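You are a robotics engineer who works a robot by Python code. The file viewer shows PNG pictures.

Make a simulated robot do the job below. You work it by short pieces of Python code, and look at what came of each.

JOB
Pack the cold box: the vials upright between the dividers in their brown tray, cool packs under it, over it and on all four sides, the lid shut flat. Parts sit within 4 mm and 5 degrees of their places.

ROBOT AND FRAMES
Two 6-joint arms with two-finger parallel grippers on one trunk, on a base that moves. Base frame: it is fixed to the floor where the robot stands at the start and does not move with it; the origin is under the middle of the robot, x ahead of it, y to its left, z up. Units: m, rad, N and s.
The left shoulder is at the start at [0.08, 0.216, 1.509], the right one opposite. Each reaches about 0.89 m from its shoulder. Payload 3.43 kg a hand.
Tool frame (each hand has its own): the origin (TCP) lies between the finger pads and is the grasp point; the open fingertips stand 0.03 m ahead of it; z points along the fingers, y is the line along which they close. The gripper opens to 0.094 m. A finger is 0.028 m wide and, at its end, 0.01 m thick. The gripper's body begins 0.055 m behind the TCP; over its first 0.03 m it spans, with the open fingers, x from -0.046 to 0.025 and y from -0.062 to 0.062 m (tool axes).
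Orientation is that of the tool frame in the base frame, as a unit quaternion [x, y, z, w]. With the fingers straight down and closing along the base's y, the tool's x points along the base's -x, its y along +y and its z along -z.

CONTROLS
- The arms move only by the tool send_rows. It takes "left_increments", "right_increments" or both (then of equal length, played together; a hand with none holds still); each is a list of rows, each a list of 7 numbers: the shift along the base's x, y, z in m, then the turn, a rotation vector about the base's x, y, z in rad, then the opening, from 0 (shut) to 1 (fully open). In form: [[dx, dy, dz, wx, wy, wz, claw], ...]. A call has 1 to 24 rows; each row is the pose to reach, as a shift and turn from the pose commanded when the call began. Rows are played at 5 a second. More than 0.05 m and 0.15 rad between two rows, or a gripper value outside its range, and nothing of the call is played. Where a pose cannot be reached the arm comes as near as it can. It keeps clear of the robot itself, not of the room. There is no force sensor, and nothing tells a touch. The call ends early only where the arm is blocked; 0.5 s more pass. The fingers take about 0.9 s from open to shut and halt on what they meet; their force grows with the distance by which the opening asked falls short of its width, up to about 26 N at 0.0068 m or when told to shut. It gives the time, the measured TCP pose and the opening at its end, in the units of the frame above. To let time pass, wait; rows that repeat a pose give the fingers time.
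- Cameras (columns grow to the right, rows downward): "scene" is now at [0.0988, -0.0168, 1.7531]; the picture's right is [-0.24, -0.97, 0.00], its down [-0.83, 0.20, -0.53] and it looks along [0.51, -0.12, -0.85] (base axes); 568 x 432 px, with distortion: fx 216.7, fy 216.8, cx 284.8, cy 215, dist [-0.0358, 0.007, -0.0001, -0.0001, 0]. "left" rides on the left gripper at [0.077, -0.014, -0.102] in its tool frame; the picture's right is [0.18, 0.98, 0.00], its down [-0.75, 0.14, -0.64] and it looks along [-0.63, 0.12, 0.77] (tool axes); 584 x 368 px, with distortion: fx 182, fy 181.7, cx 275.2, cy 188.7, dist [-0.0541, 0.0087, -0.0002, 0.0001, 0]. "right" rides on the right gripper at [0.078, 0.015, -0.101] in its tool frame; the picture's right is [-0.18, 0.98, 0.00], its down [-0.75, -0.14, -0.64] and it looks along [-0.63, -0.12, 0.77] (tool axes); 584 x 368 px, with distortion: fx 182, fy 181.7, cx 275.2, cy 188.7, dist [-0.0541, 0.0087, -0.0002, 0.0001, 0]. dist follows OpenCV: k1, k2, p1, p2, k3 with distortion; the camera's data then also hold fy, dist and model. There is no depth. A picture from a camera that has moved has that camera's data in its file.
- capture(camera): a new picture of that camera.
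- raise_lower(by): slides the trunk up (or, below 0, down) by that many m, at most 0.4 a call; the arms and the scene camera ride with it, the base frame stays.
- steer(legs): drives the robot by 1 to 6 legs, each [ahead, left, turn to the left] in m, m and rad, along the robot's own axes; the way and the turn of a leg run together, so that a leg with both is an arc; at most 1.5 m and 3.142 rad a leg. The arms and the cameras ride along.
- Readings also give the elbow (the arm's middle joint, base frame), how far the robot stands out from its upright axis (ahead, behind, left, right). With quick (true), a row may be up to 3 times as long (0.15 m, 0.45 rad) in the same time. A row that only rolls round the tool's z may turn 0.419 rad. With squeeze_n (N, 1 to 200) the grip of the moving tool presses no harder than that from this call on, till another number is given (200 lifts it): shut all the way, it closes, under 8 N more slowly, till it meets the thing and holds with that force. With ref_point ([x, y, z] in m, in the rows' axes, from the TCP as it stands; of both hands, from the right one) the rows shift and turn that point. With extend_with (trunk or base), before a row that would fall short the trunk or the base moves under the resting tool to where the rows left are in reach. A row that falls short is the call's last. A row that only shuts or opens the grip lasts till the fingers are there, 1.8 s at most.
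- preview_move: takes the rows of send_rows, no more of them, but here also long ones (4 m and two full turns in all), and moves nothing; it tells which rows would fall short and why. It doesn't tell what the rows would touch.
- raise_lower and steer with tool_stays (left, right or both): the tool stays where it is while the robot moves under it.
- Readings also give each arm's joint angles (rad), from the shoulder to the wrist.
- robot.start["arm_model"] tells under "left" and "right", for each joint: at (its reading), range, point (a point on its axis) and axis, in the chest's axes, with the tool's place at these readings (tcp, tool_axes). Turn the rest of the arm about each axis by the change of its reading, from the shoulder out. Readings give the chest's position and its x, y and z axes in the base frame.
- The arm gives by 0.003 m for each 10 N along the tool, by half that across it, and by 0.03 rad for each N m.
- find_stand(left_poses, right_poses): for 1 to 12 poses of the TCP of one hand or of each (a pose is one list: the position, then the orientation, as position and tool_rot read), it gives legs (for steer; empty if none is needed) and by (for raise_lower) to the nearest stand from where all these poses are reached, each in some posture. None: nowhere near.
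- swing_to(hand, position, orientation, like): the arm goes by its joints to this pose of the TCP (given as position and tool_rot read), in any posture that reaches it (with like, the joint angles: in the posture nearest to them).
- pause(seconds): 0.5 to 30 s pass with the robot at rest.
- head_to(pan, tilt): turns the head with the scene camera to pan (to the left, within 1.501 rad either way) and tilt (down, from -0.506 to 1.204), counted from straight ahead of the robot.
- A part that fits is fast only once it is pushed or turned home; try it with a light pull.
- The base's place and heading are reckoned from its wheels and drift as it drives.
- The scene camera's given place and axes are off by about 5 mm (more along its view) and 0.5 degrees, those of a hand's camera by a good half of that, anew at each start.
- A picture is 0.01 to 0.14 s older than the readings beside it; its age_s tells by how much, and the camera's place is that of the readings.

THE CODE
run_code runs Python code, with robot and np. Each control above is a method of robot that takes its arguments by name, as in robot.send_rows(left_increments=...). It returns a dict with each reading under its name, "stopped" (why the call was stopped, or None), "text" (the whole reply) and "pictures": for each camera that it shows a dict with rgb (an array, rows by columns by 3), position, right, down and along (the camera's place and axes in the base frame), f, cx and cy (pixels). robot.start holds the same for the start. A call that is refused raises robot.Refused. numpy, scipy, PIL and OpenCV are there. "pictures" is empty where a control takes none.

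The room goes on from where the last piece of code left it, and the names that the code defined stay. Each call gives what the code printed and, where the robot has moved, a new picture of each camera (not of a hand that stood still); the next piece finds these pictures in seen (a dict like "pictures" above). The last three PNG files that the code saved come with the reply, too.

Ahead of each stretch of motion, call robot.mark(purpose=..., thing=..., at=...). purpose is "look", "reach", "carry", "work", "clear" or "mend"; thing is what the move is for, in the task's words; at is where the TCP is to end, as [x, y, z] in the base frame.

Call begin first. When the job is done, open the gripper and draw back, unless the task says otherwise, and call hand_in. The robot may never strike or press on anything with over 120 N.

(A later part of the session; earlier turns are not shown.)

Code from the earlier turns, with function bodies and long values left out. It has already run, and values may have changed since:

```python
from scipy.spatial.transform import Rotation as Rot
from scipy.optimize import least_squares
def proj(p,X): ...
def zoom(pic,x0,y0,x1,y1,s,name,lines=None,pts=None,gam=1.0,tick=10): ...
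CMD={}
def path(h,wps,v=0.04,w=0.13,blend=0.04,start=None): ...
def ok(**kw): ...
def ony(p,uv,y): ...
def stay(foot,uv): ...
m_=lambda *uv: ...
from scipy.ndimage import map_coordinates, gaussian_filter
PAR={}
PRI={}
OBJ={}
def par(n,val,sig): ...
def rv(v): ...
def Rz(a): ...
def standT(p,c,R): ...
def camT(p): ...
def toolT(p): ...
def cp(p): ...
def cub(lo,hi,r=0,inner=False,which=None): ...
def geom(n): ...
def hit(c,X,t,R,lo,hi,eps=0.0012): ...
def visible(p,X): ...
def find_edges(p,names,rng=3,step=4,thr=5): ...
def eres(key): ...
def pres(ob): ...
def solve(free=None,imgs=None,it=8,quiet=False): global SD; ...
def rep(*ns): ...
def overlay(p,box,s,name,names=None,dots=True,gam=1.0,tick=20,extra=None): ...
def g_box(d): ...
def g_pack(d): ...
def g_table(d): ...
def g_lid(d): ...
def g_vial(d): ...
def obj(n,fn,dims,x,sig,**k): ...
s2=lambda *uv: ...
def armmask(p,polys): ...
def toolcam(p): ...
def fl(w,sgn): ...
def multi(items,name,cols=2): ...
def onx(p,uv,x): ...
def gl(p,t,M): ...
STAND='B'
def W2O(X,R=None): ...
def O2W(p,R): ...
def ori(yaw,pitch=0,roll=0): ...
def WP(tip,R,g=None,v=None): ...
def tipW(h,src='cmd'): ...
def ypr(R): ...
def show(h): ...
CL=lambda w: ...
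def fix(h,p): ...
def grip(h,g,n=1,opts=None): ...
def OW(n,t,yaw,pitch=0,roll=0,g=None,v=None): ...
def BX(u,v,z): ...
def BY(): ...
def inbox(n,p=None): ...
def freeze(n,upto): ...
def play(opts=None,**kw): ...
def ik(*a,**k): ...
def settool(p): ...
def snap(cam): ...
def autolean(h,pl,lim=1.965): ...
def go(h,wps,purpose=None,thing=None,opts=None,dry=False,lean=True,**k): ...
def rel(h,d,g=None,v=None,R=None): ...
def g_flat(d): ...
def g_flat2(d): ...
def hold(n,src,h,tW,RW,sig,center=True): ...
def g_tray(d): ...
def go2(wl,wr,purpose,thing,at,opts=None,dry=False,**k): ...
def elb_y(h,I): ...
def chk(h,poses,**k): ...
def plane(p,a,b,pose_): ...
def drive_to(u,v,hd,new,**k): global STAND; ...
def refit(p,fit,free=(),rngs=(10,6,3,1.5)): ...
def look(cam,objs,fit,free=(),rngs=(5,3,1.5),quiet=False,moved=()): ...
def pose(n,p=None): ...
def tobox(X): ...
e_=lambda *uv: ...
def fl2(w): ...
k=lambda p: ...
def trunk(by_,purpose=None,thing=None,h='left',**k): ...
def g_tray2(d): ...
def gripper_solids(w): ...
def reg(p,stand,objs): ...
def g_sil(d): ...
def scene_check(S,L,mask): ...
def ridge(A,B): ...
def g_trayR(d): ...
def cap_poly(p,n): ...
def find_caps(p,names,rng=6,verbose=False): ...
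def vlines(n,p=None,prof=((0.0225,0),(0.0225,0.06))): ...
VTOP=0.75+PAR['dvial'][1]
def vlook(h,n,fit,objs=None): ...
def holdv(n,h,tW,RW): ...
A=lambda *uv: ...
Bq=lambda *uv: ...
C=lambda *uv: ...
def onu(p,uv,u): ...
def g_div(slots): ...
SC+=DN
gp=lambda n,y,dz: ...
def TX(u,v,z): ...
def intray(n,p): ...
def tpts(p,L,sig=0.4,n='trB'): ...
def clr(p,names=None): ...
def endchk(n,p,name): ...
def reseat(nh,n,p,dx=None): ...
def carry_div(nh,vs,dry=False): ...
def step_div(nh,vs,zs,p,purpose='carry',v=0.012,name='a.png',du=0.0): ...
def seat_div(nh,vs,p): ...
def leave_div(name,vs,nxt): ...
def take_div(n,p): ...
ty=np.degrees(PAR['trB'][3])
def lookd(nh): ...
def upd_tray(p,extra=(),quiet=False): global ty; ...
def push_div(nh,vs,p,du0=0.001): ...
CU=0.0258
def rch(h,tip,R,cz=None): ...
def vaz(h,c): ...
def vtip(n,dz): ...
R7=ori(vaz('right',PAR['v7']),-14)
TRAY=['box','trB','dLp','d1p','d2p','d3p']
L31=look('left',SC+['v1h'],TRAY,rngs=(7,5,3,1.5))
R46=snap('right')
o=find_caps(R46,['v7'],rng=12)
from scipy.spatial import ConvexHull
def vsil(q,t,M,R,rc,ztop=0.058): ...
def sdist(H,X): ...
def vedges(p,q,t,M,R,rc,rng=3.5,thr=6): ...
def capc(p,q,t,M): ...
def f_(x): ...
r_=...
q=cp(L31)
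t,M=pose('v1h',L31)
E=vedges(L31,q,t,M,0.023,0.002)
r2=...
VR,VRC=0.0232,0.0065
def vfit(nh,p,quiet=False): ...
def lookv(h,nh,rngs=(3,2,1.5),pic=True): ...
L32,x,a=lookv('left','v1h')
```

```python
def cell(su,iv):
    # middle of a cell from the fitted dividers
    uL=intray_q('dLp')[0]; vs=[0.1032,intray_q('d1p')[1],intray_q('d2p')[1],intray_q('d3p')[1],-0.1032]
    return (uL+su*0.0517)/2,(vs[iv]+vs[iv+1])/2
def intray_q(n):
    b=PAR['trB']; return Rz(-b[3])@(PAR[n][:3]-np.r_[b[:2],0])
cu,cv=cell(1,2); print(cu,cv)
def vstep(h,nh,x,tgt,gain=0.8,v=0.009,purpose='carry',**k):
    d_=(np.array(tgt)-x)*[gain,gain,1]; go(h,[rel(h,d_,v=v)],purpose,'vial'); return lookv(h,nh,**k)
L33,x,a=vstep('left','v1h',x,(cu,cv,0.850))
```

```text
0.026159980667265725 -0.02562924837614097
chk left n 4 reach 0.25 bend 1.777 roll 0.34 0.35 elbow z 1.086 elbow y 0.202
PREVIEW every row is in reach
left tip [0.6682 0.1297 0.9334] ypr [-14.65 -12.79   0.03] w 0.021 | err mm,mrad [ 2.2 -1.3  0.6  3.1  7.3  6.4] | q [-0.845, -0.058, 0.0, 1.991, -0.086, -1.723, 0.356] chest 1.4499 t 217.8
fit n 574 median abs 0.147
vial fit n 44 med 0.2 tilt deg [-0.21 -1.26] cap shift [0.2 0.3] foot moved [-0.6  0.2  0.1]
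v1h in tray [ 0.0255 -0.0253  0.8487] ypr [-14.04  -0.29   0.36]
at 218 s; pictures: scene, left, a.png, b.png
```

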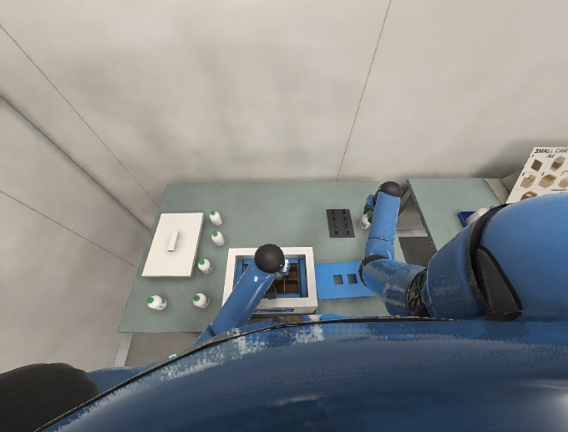

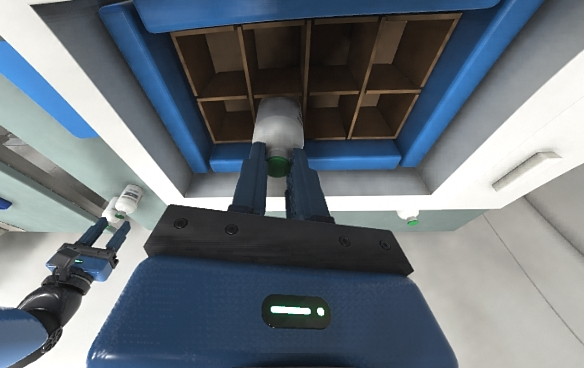

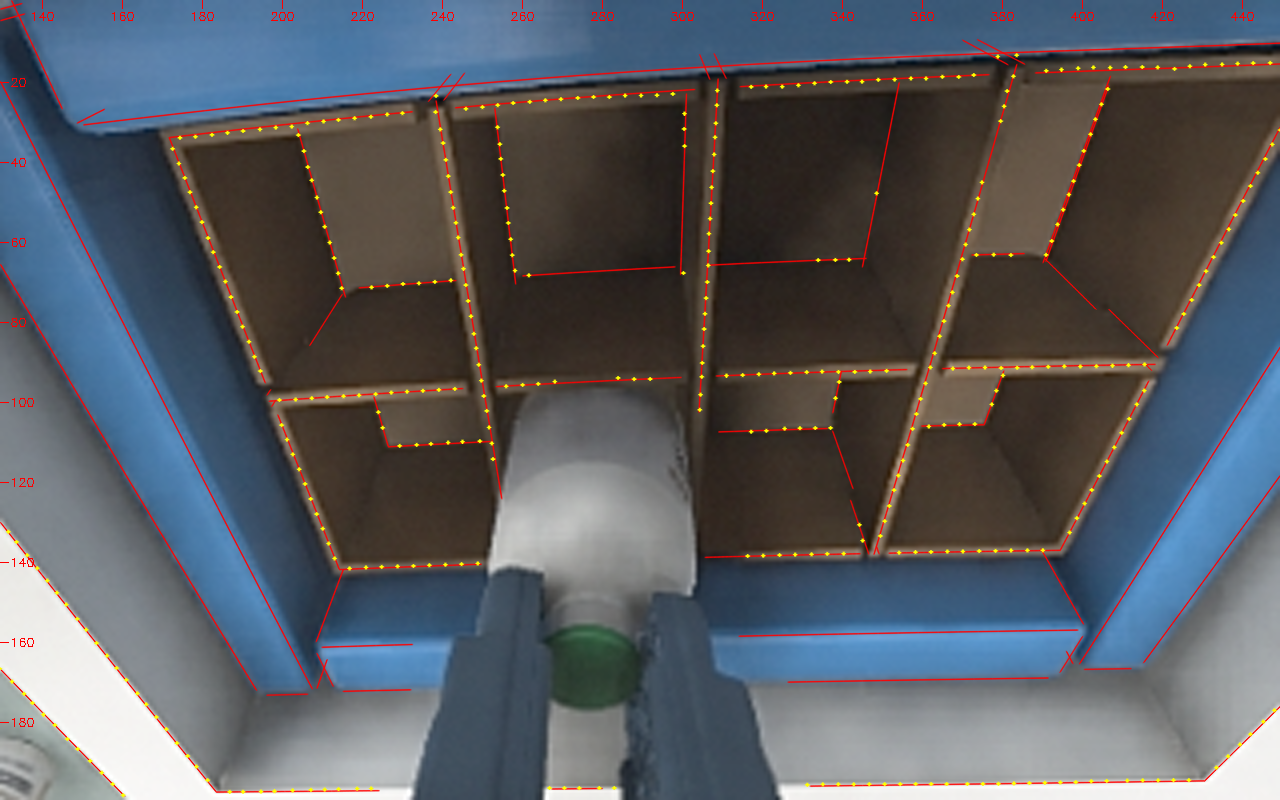

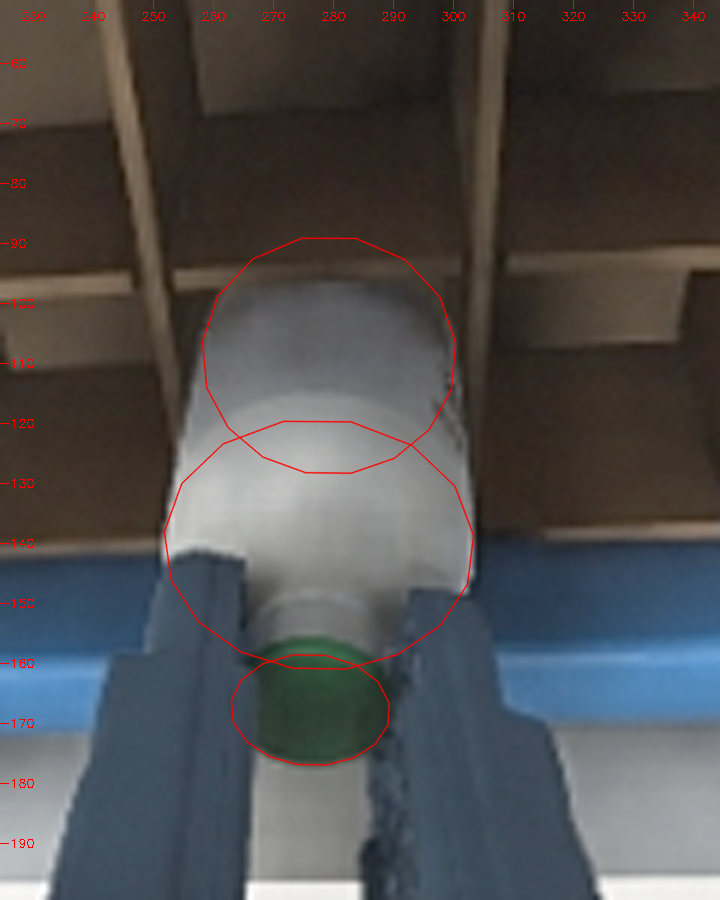

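```python
dz=0.8030-x[2]
go('left',[rel('left',(0,0,dz*0.45),v=0.012),rel('left',(-0.0020,-0.0026,dz),v=0.009)],'carry','vial')
L34=look('left',SC+['v1h'],TRAY,rngs=(3,2,1.5)); upd_tray(L34); intray('v1h',L34)
overlay(L34,(100,0,500,240),3,'a.png',dots=True,gam=0.7)
```

```text
chk left n 6 reach 0.219 bend 1.688 roll 0.35 0.37 elbow z 1.086 elbow y 0.207
PREVIEW every row is in reach
left tip [0.6662 0.1284 0.8893] ypr [-14.65 -12.79   0.03] w 0.021 | err mm,mrad [ 2.2 -0.1  2.2  3.1  7.3  6.4] | q [-0.853, -0.079, 0.0, 1.868, -0.086, -1.58, 0.375] chest 1.4499 t 219.4
fit n 528 median abs 0.247
fit n 543 median abs 0.193
dLp in tray [ 0.0001 -0.0008  0.8027] ypr [-0.32  0.    0.  ]
d1p in tray [0.0007 0.0521 0.8034] ypr [-90.33   0.     0.  ]
d2p in tray [-0.0001  0.0002  0.8032] ypr [-90.37   0.     0.  ]
d3p in tray [-0.0004 -0.0519  0.8032] ypr [-90.92   0.     0.  ]
tray moved [0.1 0.2 0.1 5.6 0.  0. ]
trB in box [0.0021 0.0026 0.7999] ypr [0.07 0.   0.  ]
v1h in tray [ 0.0245 -0.0275  0.8029] ypr [-14.3   -0.34   0.28]
at 219 s; pictures: scene, left, a.png
```

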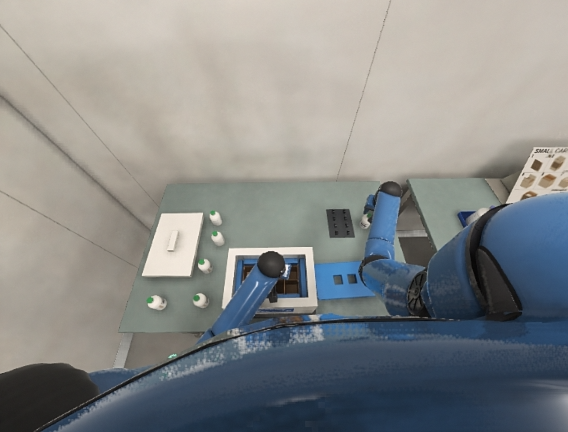

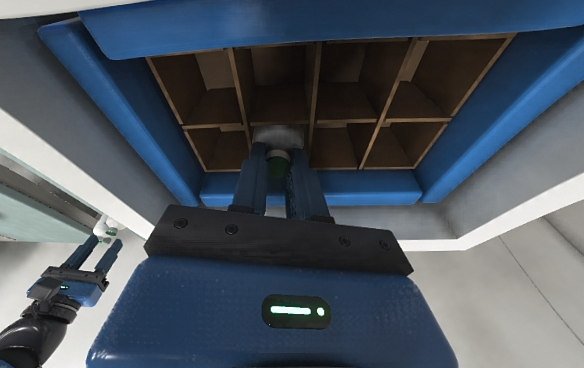

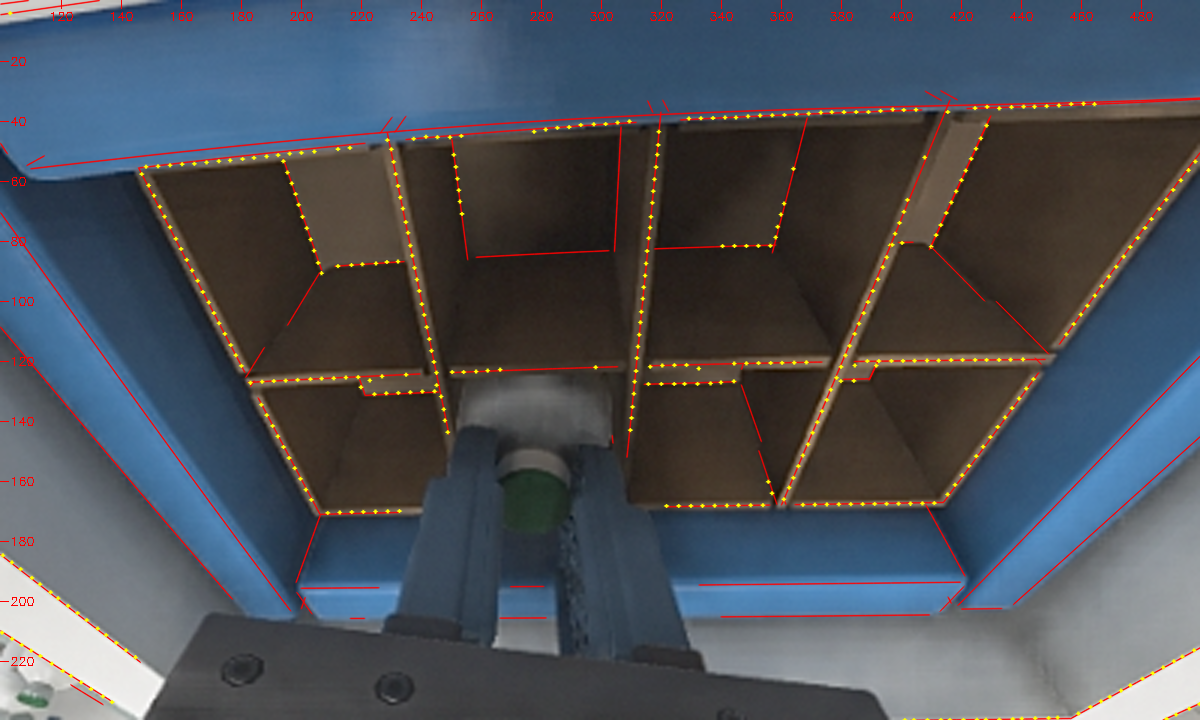

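```python
go('left',[rel('left',(-0.0022,-0.0028,0),v=0.002)],'work','brown tray')
L35=look('left',SC+['v1h'],TRAY,rngs=(3,2,1.5)); refit(L35,['box'],rngs=(2,)); 
clr(L35,TRAY[1:]); solve(free=['im%d'%L35['id']],imgs=[L35['id']],quiet=True)
def upd_tray2(p,rngs=(4,3,2,1.5)):
    global ty
    old=PAR['trB'].copy(); names=['dLp','d1p','d2p','d3p']
    for n_ in ['trB']+names:
        freeze(n_,p['id']); PRI[n_]=(PAR[n_].copy(),np.array([.003,.003,.0002,.015,0,0]))
    refit(p,['box','trB']+names,free=['trB']+names,rngs=rngs); ty=np.degrees(PAR['trB'][3]); s=''
    for k in names:
        x=intray_q(k); s+=' %s %.1f'%(k,1000*x[0 if k=='dLp' else 1])
        PAR[k][:3]=TX(x[0],0,x[2]) if k=='dLp' else TX(0,x[1],x[2])
    print('tray moved',np.round(1000*(PAR['trB']-old),1),s); inbox('trB')
upd_tray2(L35); intray('v1h',L35)
overlay(L35,(100,0,500,240),3,'a.png',dots=True,gam=0.7)
```

```text
chk left n 2 reach 0.219 bend 1.567 roll 0.37 0.38 elbow z 1.086 elbow y 0.212
PREVIEW every row is in reach
left tip [0.664 0.125 0.891] ypr [-14.65 -12.9    0.07] w 0.021 | err mm,mrad [ 2.2 -0.6  3.9  3.1  5.4  6.5] | q [-0.866, -0.08, 0.0, 1.871, -0.089, -1.583, 0.387] chest 1.4499 t 220.2
fit n 488 median abs 0.416
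fit n 510 median abs 0.472
fit n 576 median abs 0.184
tray moved [ 0.  -2.4 -0.1 -2.5  0.   0. ]  dLp -2.7 d1p 51.9 d2p -0.3 d3p -52.9
trB in box [0.0021 0.0001 0.7998] ypr [-0.07  0.    0.  ]
v1h in tray [ 0.0214 -0.0284  0.8037] ypr [-14.22  -0.35   0.37]
at 220 s; pictures: scene, left, a.png
```

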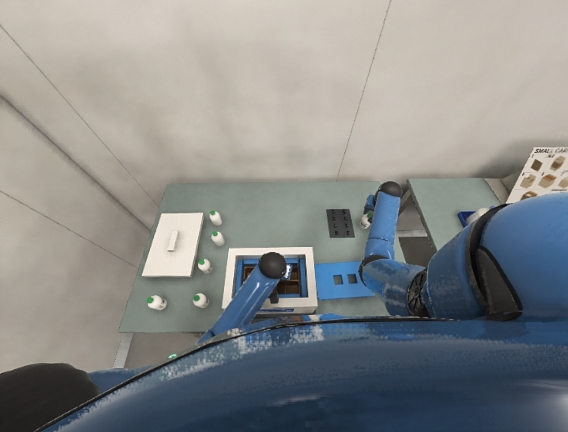

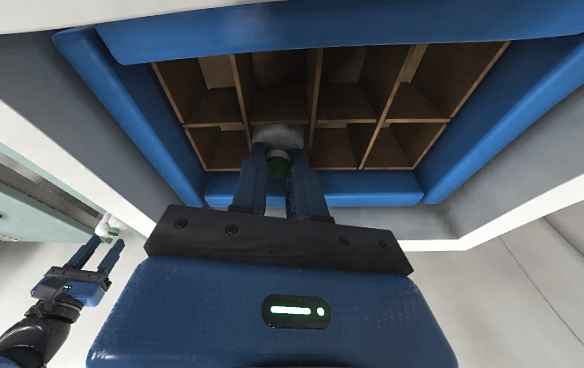

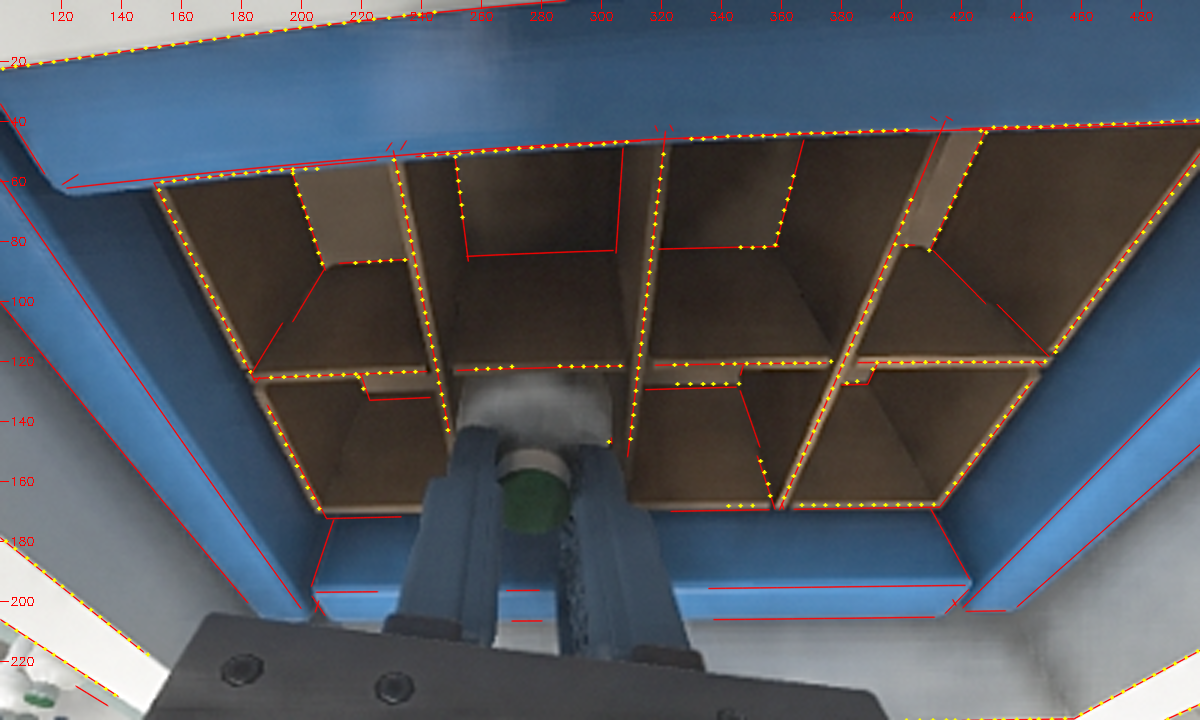

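```python
PAR['trB'][0]-=0.0022
for k in ('d1p','d2p','d3p'): PAR[k][0]-=0.0022
print(intray_q('dLp'))
def placed(nh,p,cu,cv):
    n=nh[:-1]+'p'; obj(n,g_vial,'dvial',np.r_[TX(cu,cv,0.803),0,0,0],[.002,.002,.001,0,0,0]); SC.append(n)
placed('v1h',L35,0.025,-0.027)
fix('right',R46)
pl_=[(CMD['left'][0],CMD['left'][1],CL(0.031))]
pr_=path('right',[WP(vtip('v7',-0.009),R7,None,0.015)])
robot.mark(purpose='reach',thing='vial',at=[float(x) for x in pr_[-1][0]]); ok(left=pl_*len(pr_),right=pr_)
play(left=pl_,right=pr_)
tW,RW=tipW('right'); grip('right',0); holdv('v7','right',tW,RW)
R47=snap('right'); reg(R47,STAND,SC+['v7h']); vfit('v7h',R47)
zoom(cp(R47),215,50,335,200,6,'b.png',lines=vlines('v7h',R47,((VR,0.004),(VR,0.06),(0.0105,0.0923))))
```

```text
[-0.0005  0.      0.8027]
fix right [ 0.9 -0.8 -3.6] [ 0.02 -0.11  0.11]
PREVIEW every row is in reach
left tip [0.6641 0.1249 0.8908] ypr [-14.65 -12.9    0.07] w 0.031 | err mm,mrad [ 2.3 -0.7  3.7  3.1  5.4  6.5] | q [-0.866, -0.079, 0.0, 1.869, -0.089, -1.583, 0.387] chest 1.4499 t 221.2
right tip [ 0.929  -0.2943  0.8374] ypr [-23.38 -14.22   0.08] w 0.0422 | err mm,mrad [ 3.  -0.7  4.1 -0.2 -4.1  0.9] | q [0.62, 0.33, 0.0, 1.19, 0.002, -1.272, 0.002] chest 1.4499 t 221.2
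right tip [ 0.9291 -0.2943  0.8373] ypr [-23.33 -14.1    0.04] w 0.021 | err mm,mrad [ 3.  -0.8  4.  -0.1 -1.8  1.5] | q [0.62, 0.332, 0.0, 1.189, 0.002, -1.274, 0.002] chest 1.4499 t 222.2
v7 [0.0202 0.     0.1108]
vial fit n 56 med 0.13 tilt deg [1.12 0.  ] cap shift [ 0.  -0.2] foot moved [ 0.  -1.9 -0. ]
at 222 s; pictures: scene, right, left, b.png
```

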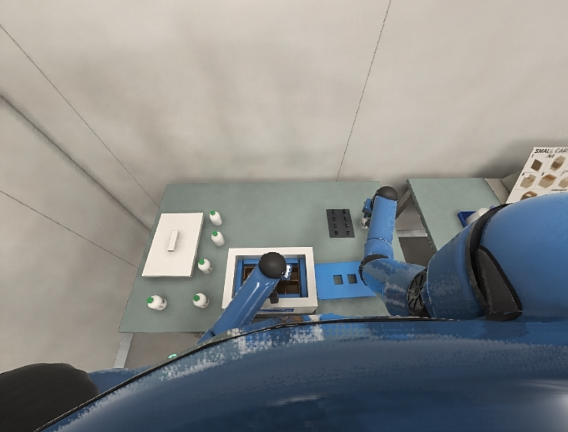

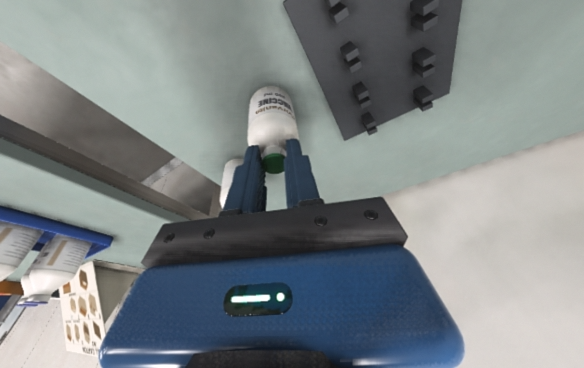

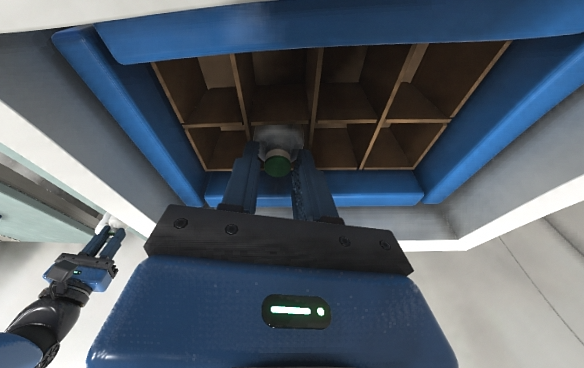

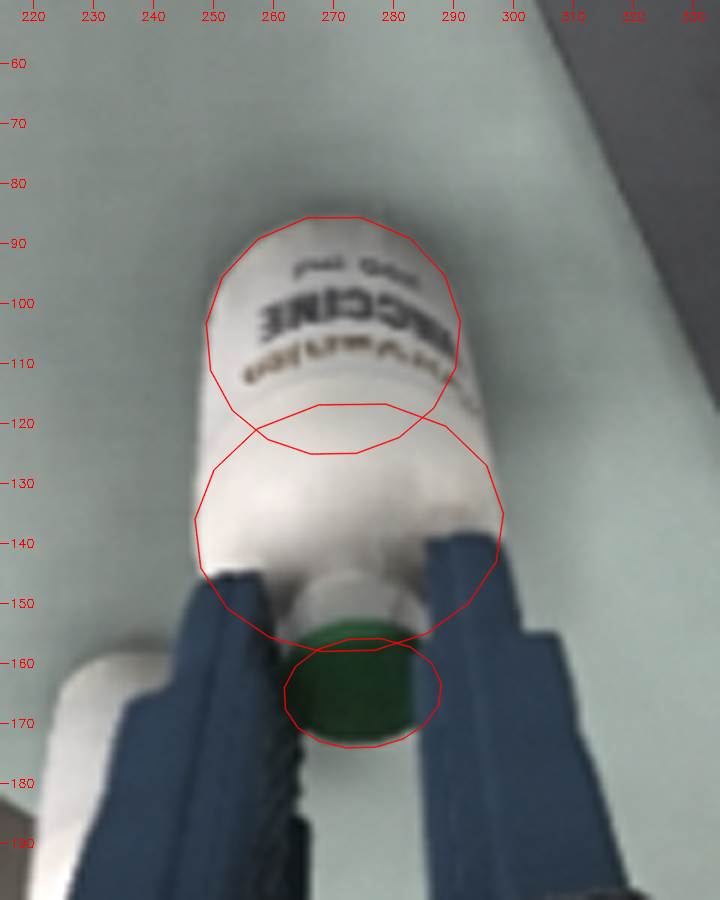

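```python
def w_leave(h,n,pit=-14):
    t0_,M0_=tipW(h); R_=ori(vaz(h,PAR[n]),pit); c=PAR[n][:2]; s=1 if h=='left' else -1
    rimv=0.1557+s*0.17; f=(rimv-t0_[1])/(c[1]-t0_[1]); mid=t0_[:2]+f*(c-t0_[:2])
    Rm=(Rot.from_matrix(M0_)*Rot.from_rotvec(0.6*(Rot.from_matrix(M0_).inv()*Rot.from_matrix(R_)).as_rotvec())).as_matrix()
    w=[WP(t0_+[0,0,0.025],M0_,None,0.02),WP(t0_+[0,0.01*s,0.075],M0_),WP(np.r_[mid,0.968],Rm,CL(0.042))]
    e=(c-mid); L=np.linalg.norm(e); e/=L
    if L>0.16: w.append(WP(np.r_[c-0.07*e,0.935],R_))
    w+=[WP(np.r_[c-0.012*e,VTOP+0.06],R_),WP(vtip(n,0.022),R_,None,0.025)]
    return w,R_
def w_carry(h,nh,cu,cv,yaw,via=None):
    t0_,M0_=tipW(h); c=t0_[:2]; s=1 if h=='left' else -1; y0=ypr(M0_)[0]; T=TX(cu,cv,0)[:2]
    # last point outside the box's wall (plus the vial's radius and a margin)
    f=np.linspace(0,1,200); X=c+f[:,None]*(T-c); ins=(abs(X[:,0]-0.638)<0.104+0.04)&(abs(X[:,1]-0.1557)<0.156+0.04); i=np.argmax(ins); e=X[i]
    L=np.linalg.norm(e-c); w=[WP(t0_+[0,0,0.02],M0_,None,0.02)]
    z1=0.87 if L<0.15 else 0.83
    w+=[OW(nh,np.r_[c+0.1*(e-c),z1],y0)]
    if L>0.2: w+=[OW(nh,np.r_[c+0.55*(e-c),0.92],y0+0.3*(yaw-y0))]
    ym=vaz(h,T)*0.5
    w+=[OW(nh,np.r_[e,0.957],y0+(ym-y0)*max(f[i],0.4)),OW(nh,np.r_[T+0.2*(e-T),0.955],ym),OW(nh,np.r_[T,0.932],0.5*(ym+yaw),v=0.025),OW(nh,np.r_[T,0.903],yaw,v=0.02)]
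    return w
def dry2(wl,wr,nl=None,nr=None):
    a=autolean('left',path('left',wl)); b=autolean('right',path('right',wr))
    for i in range(max(len(a),len(b))):
        s='';cs=[]
        for pl,n in ((a,nl),(b,nr)):
            p_=pl[min(i,len(pl)-1)]; c,M=O2W(p_[0],p_[1]); cs.append(c); s+='%s %s | '%(np.round(c+M@(PAR[n][:3] if n else [0,0,.03]),3),np.round(ypr(M)))
        print(s,round(np.linalg.norm(cs[0]-cs[1]),2))
    go2(wl,wr,'carry','vial','left',dry=True)
fix('left',L35)
wl,Rl=w_leave('left','v4'); cu,cv=cell(-1,3); wr=w_carry('right','v7h',cu,cv,0)
dry2(wl,wr,None,'v7h')
```

```text
fix left [-1.1  0.9 -0. ] [0.34 0.15 0.2 ]
lean deg [0.  0.  0.  0.  0.  0.  0.  0.  0.2 1.6 2.8 2.5 1.8 1.4 0.5 0.  0.  0. ]
[0.661 0.127 0.899] [-15. -13.   0.] | [ 0.925 -0.295  0.762] [-23. -14.   0.] |  0.5
[0.661 0.13  0.926] [-15. -13.   0.] | [ 0.918 -0.286  0.791] [-23. -14.   0.] |  0.49
[0.662 0.144 0.957] [-14. -13.   0.] | [ 0.905 -0.269  0.824] [-23. -14.   1.] |  0.48
[0.67  0.178 0.963] [-11. -13.   0.] | [ 0.885 -0.245  0.848] [-22. -14.   1.] |  0.47
[0.678 0.218 0.965] [ -7. -13.   0.] | [ 0.863 -0.219  0.869] [-20. -14.   1.] |  0.47
[0.687 0.257 0.966] [ -3. -13.   0.] | [ 0.841 -0.193  0.89 ] [-19. -14.   1.] |  0.47
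[0.695 0.297 0.967] [  1. -14.   0.] | [ 0.818 -0.166  0.91 ] [-17. -14.   1.] |  0.48
[0.703 0.334 0.961] [  4. -14.   0.] | [ 0.794 -0.138  0.925] [-13. -14.   1.] |  0.48
[0.71  0.368 0.941] [  8. -14.   0.] | [ 0.77  -0.108  0.935] [ -7. -14.   1.] |  0.48
[0.716 0.401 0.919] [ 12. -14.   0.] | [ 0.747 -0.078  0.945] [ -0. -16.   1.] |  0.49
[0.722 0.427 0.897] [ 16. -14.   0.] | [ 0.723 -0.047  0.954] [  6. -17.   1.] |  0.49
[0.723 0.436 0.874] [ 16. -14.   0.] | [ 0.697 -0.016  0.957] [ 11. -17.   1.] |  0.48
[0.724 0.439 0.864] [ 16. -14.   0.] | [0.669 0.015 0.956] [ 16. -16.   1.] |  0.46
[0.724 0.439 0.864] [ 16. -14.   0.] | [0.643 0.045 0.955] [ 21. -15.   1.] |  0.44
[0.724 0.439 0.864] [ 16. -14.   0.] | [0.623 0.065 0.945] [ 17. -14.   1.] |  0.42
[0.724 0.439 0.864] [ 16. -14.   0.] | [0.613 0.076 0.93 ] [ 10. -14.   1.] |  0.41
[0.724 0.439 0.864] [ 16. -14.   0.] | [0.611 0.078 0.911] [  3. -14.   1.] |  0.4
[0.724 0.439 0.864] [ 16. -14.   0.] | [0.611 0.078 0.903] [  0. -14.   1.] |  0.4
lean deg [0.  0.  0.  0.  0.  0.  0.  0.  0.2 1.6 2.8 2.5 1.8 1.4 0.5 0.  0.  0. ]
chk left n 13 reach 0.198 bend 1.808 roll -0.0 0.38 elbow z 1.086 elbow y 0.207
chk right n 18 reach 0.084 bend 1.963 roll -0.89 -0.0 elbow z 1.086 elbow y 0.208
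PREVIEW right hand would fall short: row 12, 13, 14, 15, 16 (row 12: joint 3, 5 at its end (1 is at the shoulder); short by 0.01 m and 0.017 rad; no clear posture reaches the last pose from here; it does with the base 0.0 m ahead and 0.1 to the left; it does with the tool turned by [0.489, -0.157, 0.122] rad about the base axes; with extend_with the robot looks for a place from which the rows are in reach)
Traceback (most recent call last):
  File "code120", line 31, in <module>
    dry2(wl,wr,None,'v7h')
    ~~~~^^^^^^^^^^^^^^^^^^
  File "code120", line 28, in dry2
    go2(wl,wr,'carry','vial','left',dry=True)
    ~~~^^^^^^^^^^^^^^^^^^^^^^^^^^^^^^^^^^^^^^
  File "code34", line 4, in go2
    if not ok(left=a,right=b): raise RuntimeError('not in reach')
                               ^^^^^^^^^^^^^^^^^^^^^^^^^^^^^^^^^^
RuntimeError: not in reach
at 222 s; pictures: scene
```

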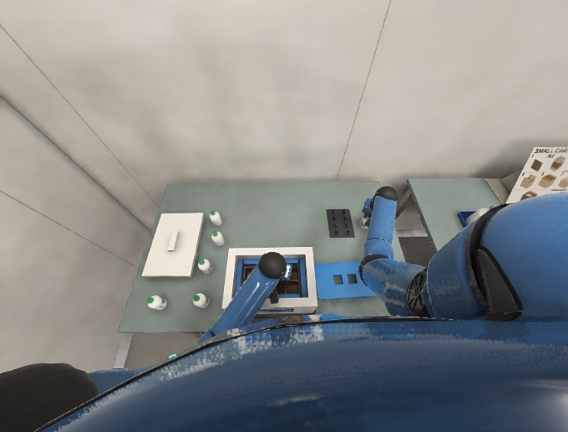

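```python
am_=robot.start['arm_model']['right']; print([ (j.get('range')) for j in (am_['joints'] if 'joints' in am_ else am_) if isinstance(j,dict)] or am_)
b=autolean('right',path('right',wr)); print([ik('right',p_,R_)['q3'] for p_,R_,g_ in b])
for h_,cv_ in (('right',-0.0773),('left',0.0773),('left',0.0258),('left',-0.0258)):
  for cu_ in (-CU,CU):
    print(h_,cv_,cu_,[ik(h_,*WP(TX(cu_,cv_,z_+0.0833),ori(0,-14))[:2])['q3'] for z_ in (0.875,0.903,0.93,0.955)])
```

```text
{'at': [0.61767, -0.24382, 0.0, 2.25741, 0.0, -2.00992, -0.61767], 'range': [[-1.8675, 1.8675], [-1.15192, 2.16421], [0.0, 0.0], [0.03491, 2.56563], [-2.86234, 2.86234], [-2.00713, 2.00713], [-3.00197, 3.00197]], 'point': [[0.0797, -0.2155, 0.1021], [0.0797, -0.2155, 0.0002], [0.0584, -0.2003, -0.1053], [0.0377, -0.1857, -0.3604], [0.1255, -0.248, -0.3503], [0.2846, -0.361, -0.2578], [0.2848, -0.3611, -0.3278]], 'axis': [[0.0002, -0.0001, -1.0], [-0.5791, -0.8153, 0.0], [0.0, 0.0, 0.0], [-0.5791, -0.8153, 0.0], [0.7366, -0.5232, 0.4286], [-0.5791, -0.8153, 0.0], [0.003, -0.0022, -1.0]], 'slides': [False, False, False, False, False, False, False], 'tcp': [0.2852, -0.3614, -0.4627], 'tool_axes': [[-1.0, 0.0, -0.003], [0.0, 1.0, -0.0022], [0.003, -0.0022, -1.0]]}
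lean deg [0.  0.  0.  0.  0.  0.  0.  0.  0.2 1.6 2.8 2.5 1.8 1.4 0.5 0.  0.  0. ]
[1.22, 1.37, 1.55, 1.71, 1.86, 2.0, 2.13, 2.24, 2.34, 2.44, 2.52, 2.57, 2.6, 2.61, 2.58, 2.53, 2.47, 2.45]
right -0.0773 -0.0258 [2.36, 2.44, 2.5, 2.56]
right -0.0773 0.0258 [2.29, 2.36, 2.43, 2.48]
left 0.0773 -0.0258 [2.3, 2.37, 2.43, 2.48]
left 0.0773 0.0258 [2.18, 2.25, 2.31, 2.36]
left 0.0258 -0.0258 [2.23, 2.3, 2.36, 2.41]
left 0.0258 0.0258 [2.12, 2.19, 2.25, 2.29]
left -0.0258 -0.0258 [2.15, 2.21, 2.27, 2.32]
left -0.0258 0.0258 [2.04, 2.1, 2.16, 2.2]
at 222 s; pictures: none, as the robot has not moved
```

```python
def w_carry2(h,nh,pts,cu,cv,yaw):
    t0_,M0_=tipW(h); T=TX(cu,cv,0)[:2]
    return [WP(t0_+[0,0,0.02],M0_,None,0.02)]+[OW(nh,p_[:3],p_[3],v=(0.04 if p_[2]>0.94 or i<len(pts)-1 else 0.025)) for i,p_ in enumerate(pts)]+[OW(nh,np.r_[T,0.903],yaw,v=0.02)]
wr=w_carry2('right','v7h',[(0.915,-0.27,0.82,-21),(0.85,-0.14,0.92,-8),(0.765,-0.02,0.957,8),(0.685,0.06,0.955,16),(0.648,0.078,0.925,8)],cu,cv,0)
b=autolean('right',path('right',wr)); print([ik('right',p_,R_)['q3'] for p_,R_,g_ in b])
dry2(wl,wr,None,'v7h')
```

```text
lean deg [0.  0.  0.  0.  0.  0.  0.  0.  0.2 2.1 3.7 3.9 3.4 3.  1.4 0.  0.  0.  0. ]
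[1.22, 1.36, 1.52, 1.66, 1.8, 1.92, 2.03, 2.13, 2.22, 2.31, 2.39, 2.45, 2.49, 2.51, 2.49, 2.47, 2.46, 2.45, 2.45]
lean deg [0.  0.  0.  0.  0.  0.  0.  0.  0.2 2.1 3.7 3.9 3.4 3.  1.4 0.  0.  0.  0. ]
[0.661 0.127 0.899] [-15. -13.   0.] | [ 0.925 -0.295  0.762] [-23. -14.   0.] |  0.5
[0.661 0.13  0.926] [-15. -13.   0.] | [ 0.921 -0.285  0.79 ] [-22. -14.   0.] |  0.49
[0.662 0.144 0.957] [-14. -13.   0.] | [ 0.912 -0.265  0.821] [-21. -14.   1.] |  0.48
[0.67  0.178 0.963] [-11. -13.   0.] | [ 0.899 -0.237  0.845] [-18. -14.   1.] |  0.48
[0.678 0.218 0.965] [ -7. -13.   0.] | [ 0.884 -0.208  0.867] [-15. -14.   1.] |  0.47
[0.687 0.257 0.966] [ -3. -13.   0.] | [ 0.87  -0.179  0.89 ] [-12. -14.   1.] |  0.47
[0.695 0.297 0.967] [  1. -14.   0.] | [ 0.855 -0.15   0.911] [ -9. -14.   1.] |  0.47
[0.703 0.334 0.961] [  4. -14.   0.] | [ 0.836 -0.12   0.926] [ -5. -14.   1.] |  0.47
[0.71  0.368 0.941] [  8. -14.   0.] | [ 0.814 -0.089  0.936] [ -1. -14.   1.] |  0.47
[0.716 0.401 0.919] [ 12. -14.   0.] | [ 0.796 -0.057  0.946] [  3. -16.   1.] |  0.48
[0.722 0.427 0.897] [ 16. -14.   0.] | [ 0.776 -0.026  0.955] [  7. -18.   1.] |  0.48
[0.723 0.436 0.874] [ 16. -14.   0.] | [0.75  0.004 0.957] [ 10. -18.   2.] |  0.47
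[0.724 0.439 0.864] [ 16. -14.   0.] | [0.721 0.032 0.956] [ 13. -17.   2.] |  0.45
[0.724 0.439 0.864] [ 16. -14.   0.] | [0.694 0.058 0.954] [ 16. -17.   2.] |  0.42
[0.724 0.439 0.864] [ 16. -14.   0.] | [0.671 0.069 0.942] [ 12. -15.   2.] |  0.41
[0.724 0.439 0.864] [ 16. -14.   0.] | [0.652 0.076 0.928] [  9. -14.   1.] |  0.4
[0.724 0.439 0.864] [ 16. -14.   0.] | [0.635 0.078 0.917] [  5. -14.   1.] |  0.4
[0.724 0.439 0.864] [ 16. -14.   0.] | [0.618 0.078 0.907] [  1. -14.   1.] |  0.4
[0.724 0.439 0.864] [ 16. -14.   0.] | [0.611 0.078 0.903] [  0. -14.   1.] |  0.4
lean deg [0.  0.  0.  0.  0.  0.  0.  0.  0.2 2.1 3.7 3.9 3.4 3.  1.4 0.  0.  0.  0. ]
chk left n 13 reach 0.198 bend 1.808 roll -0.0 0.38 elbow z 1.086 elbow y 0.207
chk right n 19 reach 0.084 bend 1.965 roll -0.89 0.02 elbow z 1.086 elbow y 0.215
PREVIEW every row is in reach
at 222 s; pictures: scene
```

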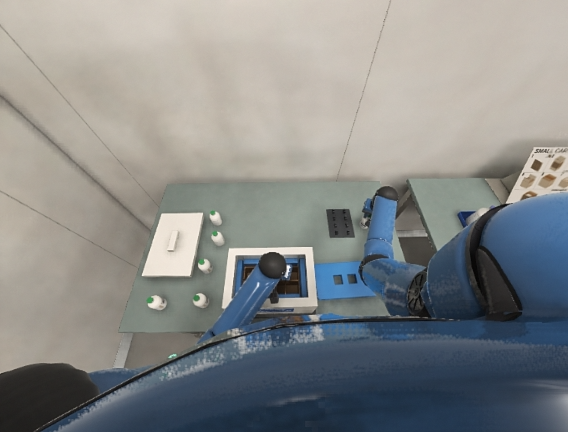

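```python
go2(wl,wr,'carry','vial','right')
R48=look('right',SC+['v7h'],TRAY,rngs=(7,5,3,1.5)); upd_tray2(R48,(3,2,1.5)); vfit('v7h',R48); x,a=intray('v7h',R48); print(cell(-1,3))
overlay(R48,(130,0,450,200),4,'a.png',dots=True,gam=0.7); zoom(cp(R48),215,50,335,200,6,'b.png',lines=vlines('v7h',R48,((VR,0.004),(VR,0.06),(0.0105,0.0923))),gam=0.7)
```

```text
lean deg [0.  0.  0.  0.  0.  0.  0.  0.  0.2 2.1 3.7 3.9 3.4 3.  1.4 0.  0.  0.  0. ]
chk left n 13 reach 0.198 bend 1.808 roll -0.0 0.38 elbow z 1.086 elbow y 0.207
chk right n 19 reach 0.084 bend 1.965 roll -0.89 0.02 elbow z 1.086 elbow y 0.215
PREVIEW every row is in reach
left tip [0.7296 0.4361 0.8683] ypr [ 15.59 -13.68  -0.41] w 0.042 | err mm,mrad [ 5.6 -3.3  4.  -8.2  3.6 -1.4] | q [0.054, -0.07, 0.0, 1.792, 0.005, -1.482, 0.005] chest 1.4499 t 226.4
right tip [0.6128 0.0783 0.9912] ypr [  0.21 -13.89   1.13] w 0.021 | err mm,mrad [1.5 0.  4.9 0.1 1.9 3.6] | q [-0.754, -0.389, 0.0, 2.459, -0.201, -1.908, 0.88] chest 1.4499 t 226.4
fit n 483 median abs 0.12
fit n 480 median abs 0.088
tray moved [ -0.5  -0.1  -0.  -14.2   0.    0. ]  dLp 0.2 d1p 52.1 d2p 0.1 d3p -52.5
trB in box [-0.0006 -0.      0.7998] ypr [-0.88  0.    0.  ]
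vial fit n 49 med 0.08 tilt deg [ 0.88 -0.34] cap shift [ 0.1 -0.3] foot moved [-0.4  0.3  0.1]
v7h in tray [-0.0267 -0.0765  0.9066] ypr [ 1.58 -0.41  0.24]
(np.float64(-0.0257724016508975), np.float64(-0.07782701476939623))
at 226 s; pictures: scene, right, left, a.png, b.png
```

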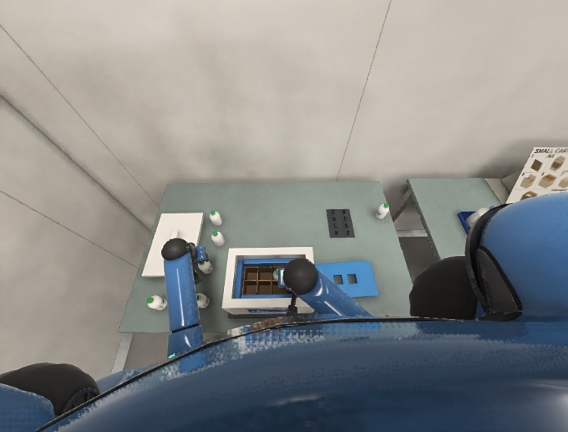

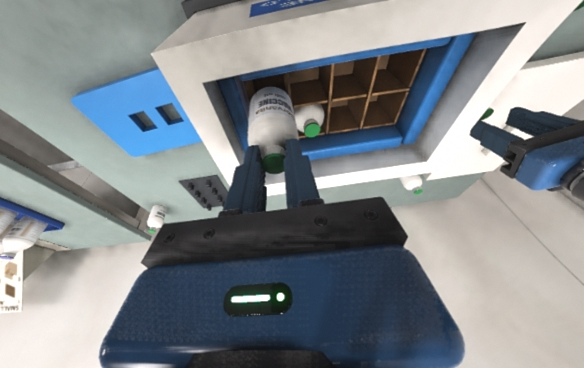

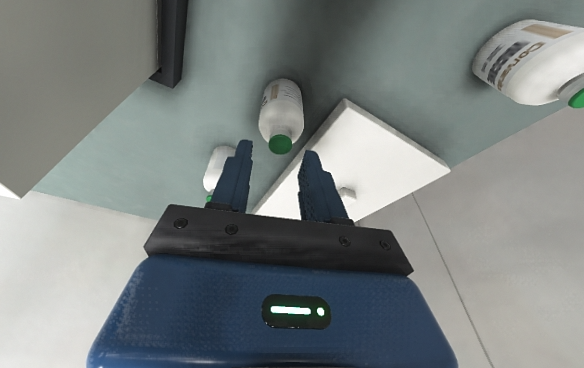

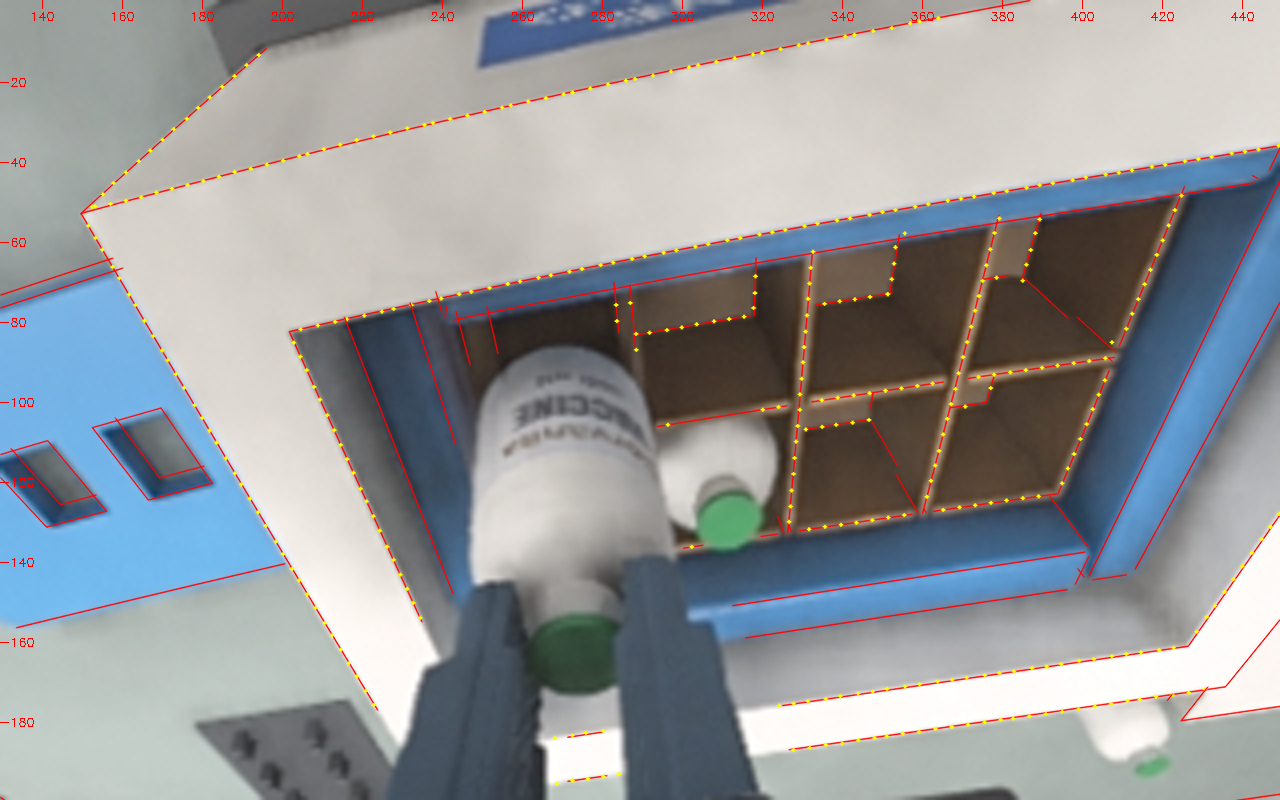

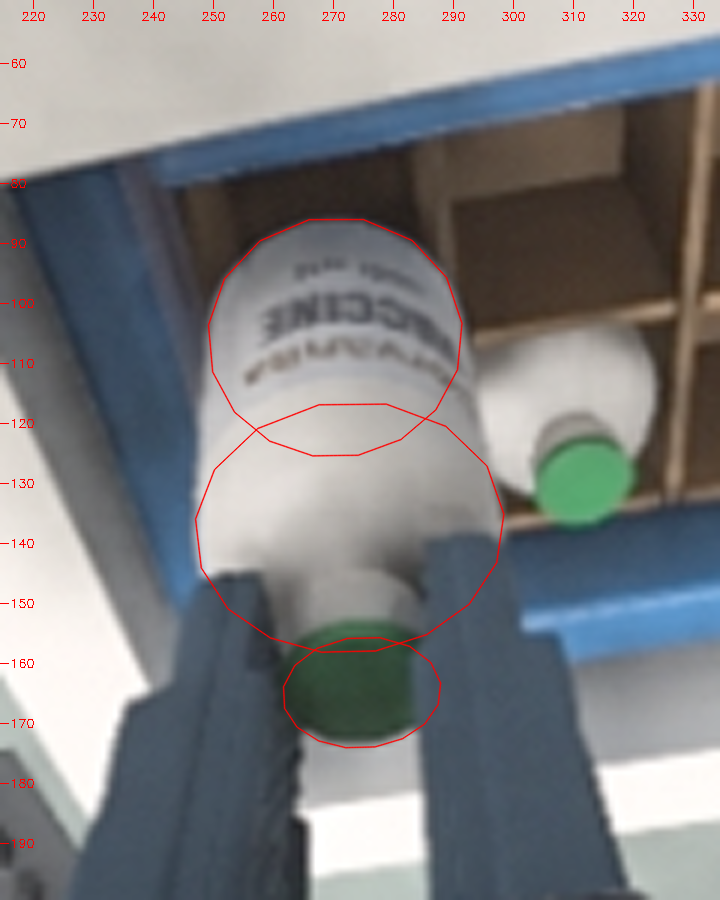

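```python
def sink(h,nh,x,cu,cv,zend=0.8025):
    q,x,a=vstep(h,nh,x,(cu,cv,0.877),gain=1.0,v=0.012)
    e=np.hypot(x[0]-cu,x[1]-cv)
    if e>0.0022 or x[2]<0.871: print('CHECK above'); return q,x,False
    keep=PAR[nh].copy()
    d_=(np.array([cu,cv,0.853])-x)*[0.8,0.8,1]
    go(h,[rel(h,d_*[1,1,0.25],v=0.006),rel(h,d_,v=0.009)],'carry','vial'); q=look(h,SC+[nh],TRAY,rngs=(3,2,1.5)); x,a=intray(nh,q)
    c0=capc(q,cp(q),*pose(nh,q))[0]; print('cap px',c0)
    if abs(x[2]-0.853)>0.0035 or np.hypot(x[0]-cu,x[1]-cv)>0.0022:
        print('CHECK entry'); overlay(q,(130,0,450,200),4,'a.png',dots=True,gam=0.7); return q,x,False
    d_=(np.array([cu,cv,zend])-x)*[0.8,0.8,1]; go(h,[rel(h,d_,v=0.013)],'carry','vial')
    q=look(h,SC+[nh],['box','dLp','d1p','d2p','d3p'],rngs=(3,2,1.5)); x,a=intray(nh,q); print('cap px',capc(q,cp(q),*pose(nh,q))[0])
    overlay(q,(100,0,500,240),3,'a.png',dots=True,gam=0.7); return q,x,True
cu,cv=cell(-1,3)
R49,x,done=sink('right','v7h',x,cu,cv)
```

```text
chk right n 4 reach 0.356 bend 1.863 roll -0.9 -0.89 elbow z 1.102 elbow y 0.29
PREVIEW every row is in reach
right tip [0.6152 0.0786 0.9615] ypr [  0.32 -14.01   1.13] w 0.021 | err mm,mrad [ 2.9  1.7  4.8  0.2 -0.1  5.6] | q [-0.744, -0.421, 0.0, 2.382, -0.194, -1.798, 0.89] chest 1.4499 t 227.5
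fit n 475 median abs 0.095
vial fit n 47 med 0.16 tilt deg [ 0.89 -0.2 ] cap shift [-0.1 -0.2] foot moved [ 0.1  0.  -0.1]
v7h in tray [-0.0251 -0.0777  0.877 ] ypr [ 1.66 -0.24  0.22]
chk right n 5 reach 0.337 bend 1.768 roll -0.92 -0.91 elbow z 1.105 elbow y 0.295
PREVIEW every row is in reach
right tip [0.6135 0.0757 0.9378] ypr [  0.32 -14.01   1.13] w 0.021 | err mm,mrad [ 1.7 -1.2  5.   0.2 -0.1  5.6] | q [-0.738, -0.442, 0.0, 2.314, -0.188, -1.709, 0.904] chest 1.4499 t 228.8
fit n 501 median abs 0.167
v7h in tray [-0.0251 -0.0787  0.8516] ypr [ 1.7  -0.24  0.33]
cap px [273.1429 162.99  ]
chk right n 5 reach 0.295 bend 1.671 roll -0.95 -0.93 elbow z 1.107 elbow y 0.3
PREVIEW every row is in reach
right tip [0.6128 0.0784 0.8893] ypr [  0.34 -14.38   0.96] w 0.021 | err mm,mrad [ 1.6  0.9  5.7 -2.8 -6.6  5.2] | q [-0.759, -0.454, 0.0, 2.171, -0.194, -1.56, 0.951] chest 1.4501 t 230.1
fit n 445 median abs 0.207
v7h in tray [-0.0268 -0.0764  0.8038] ypr [ 1.65 -0.37  0.22]
cap px [273.3381 164.826 ]
at 230 s; pictures: scene, right, b.png, a.png
```

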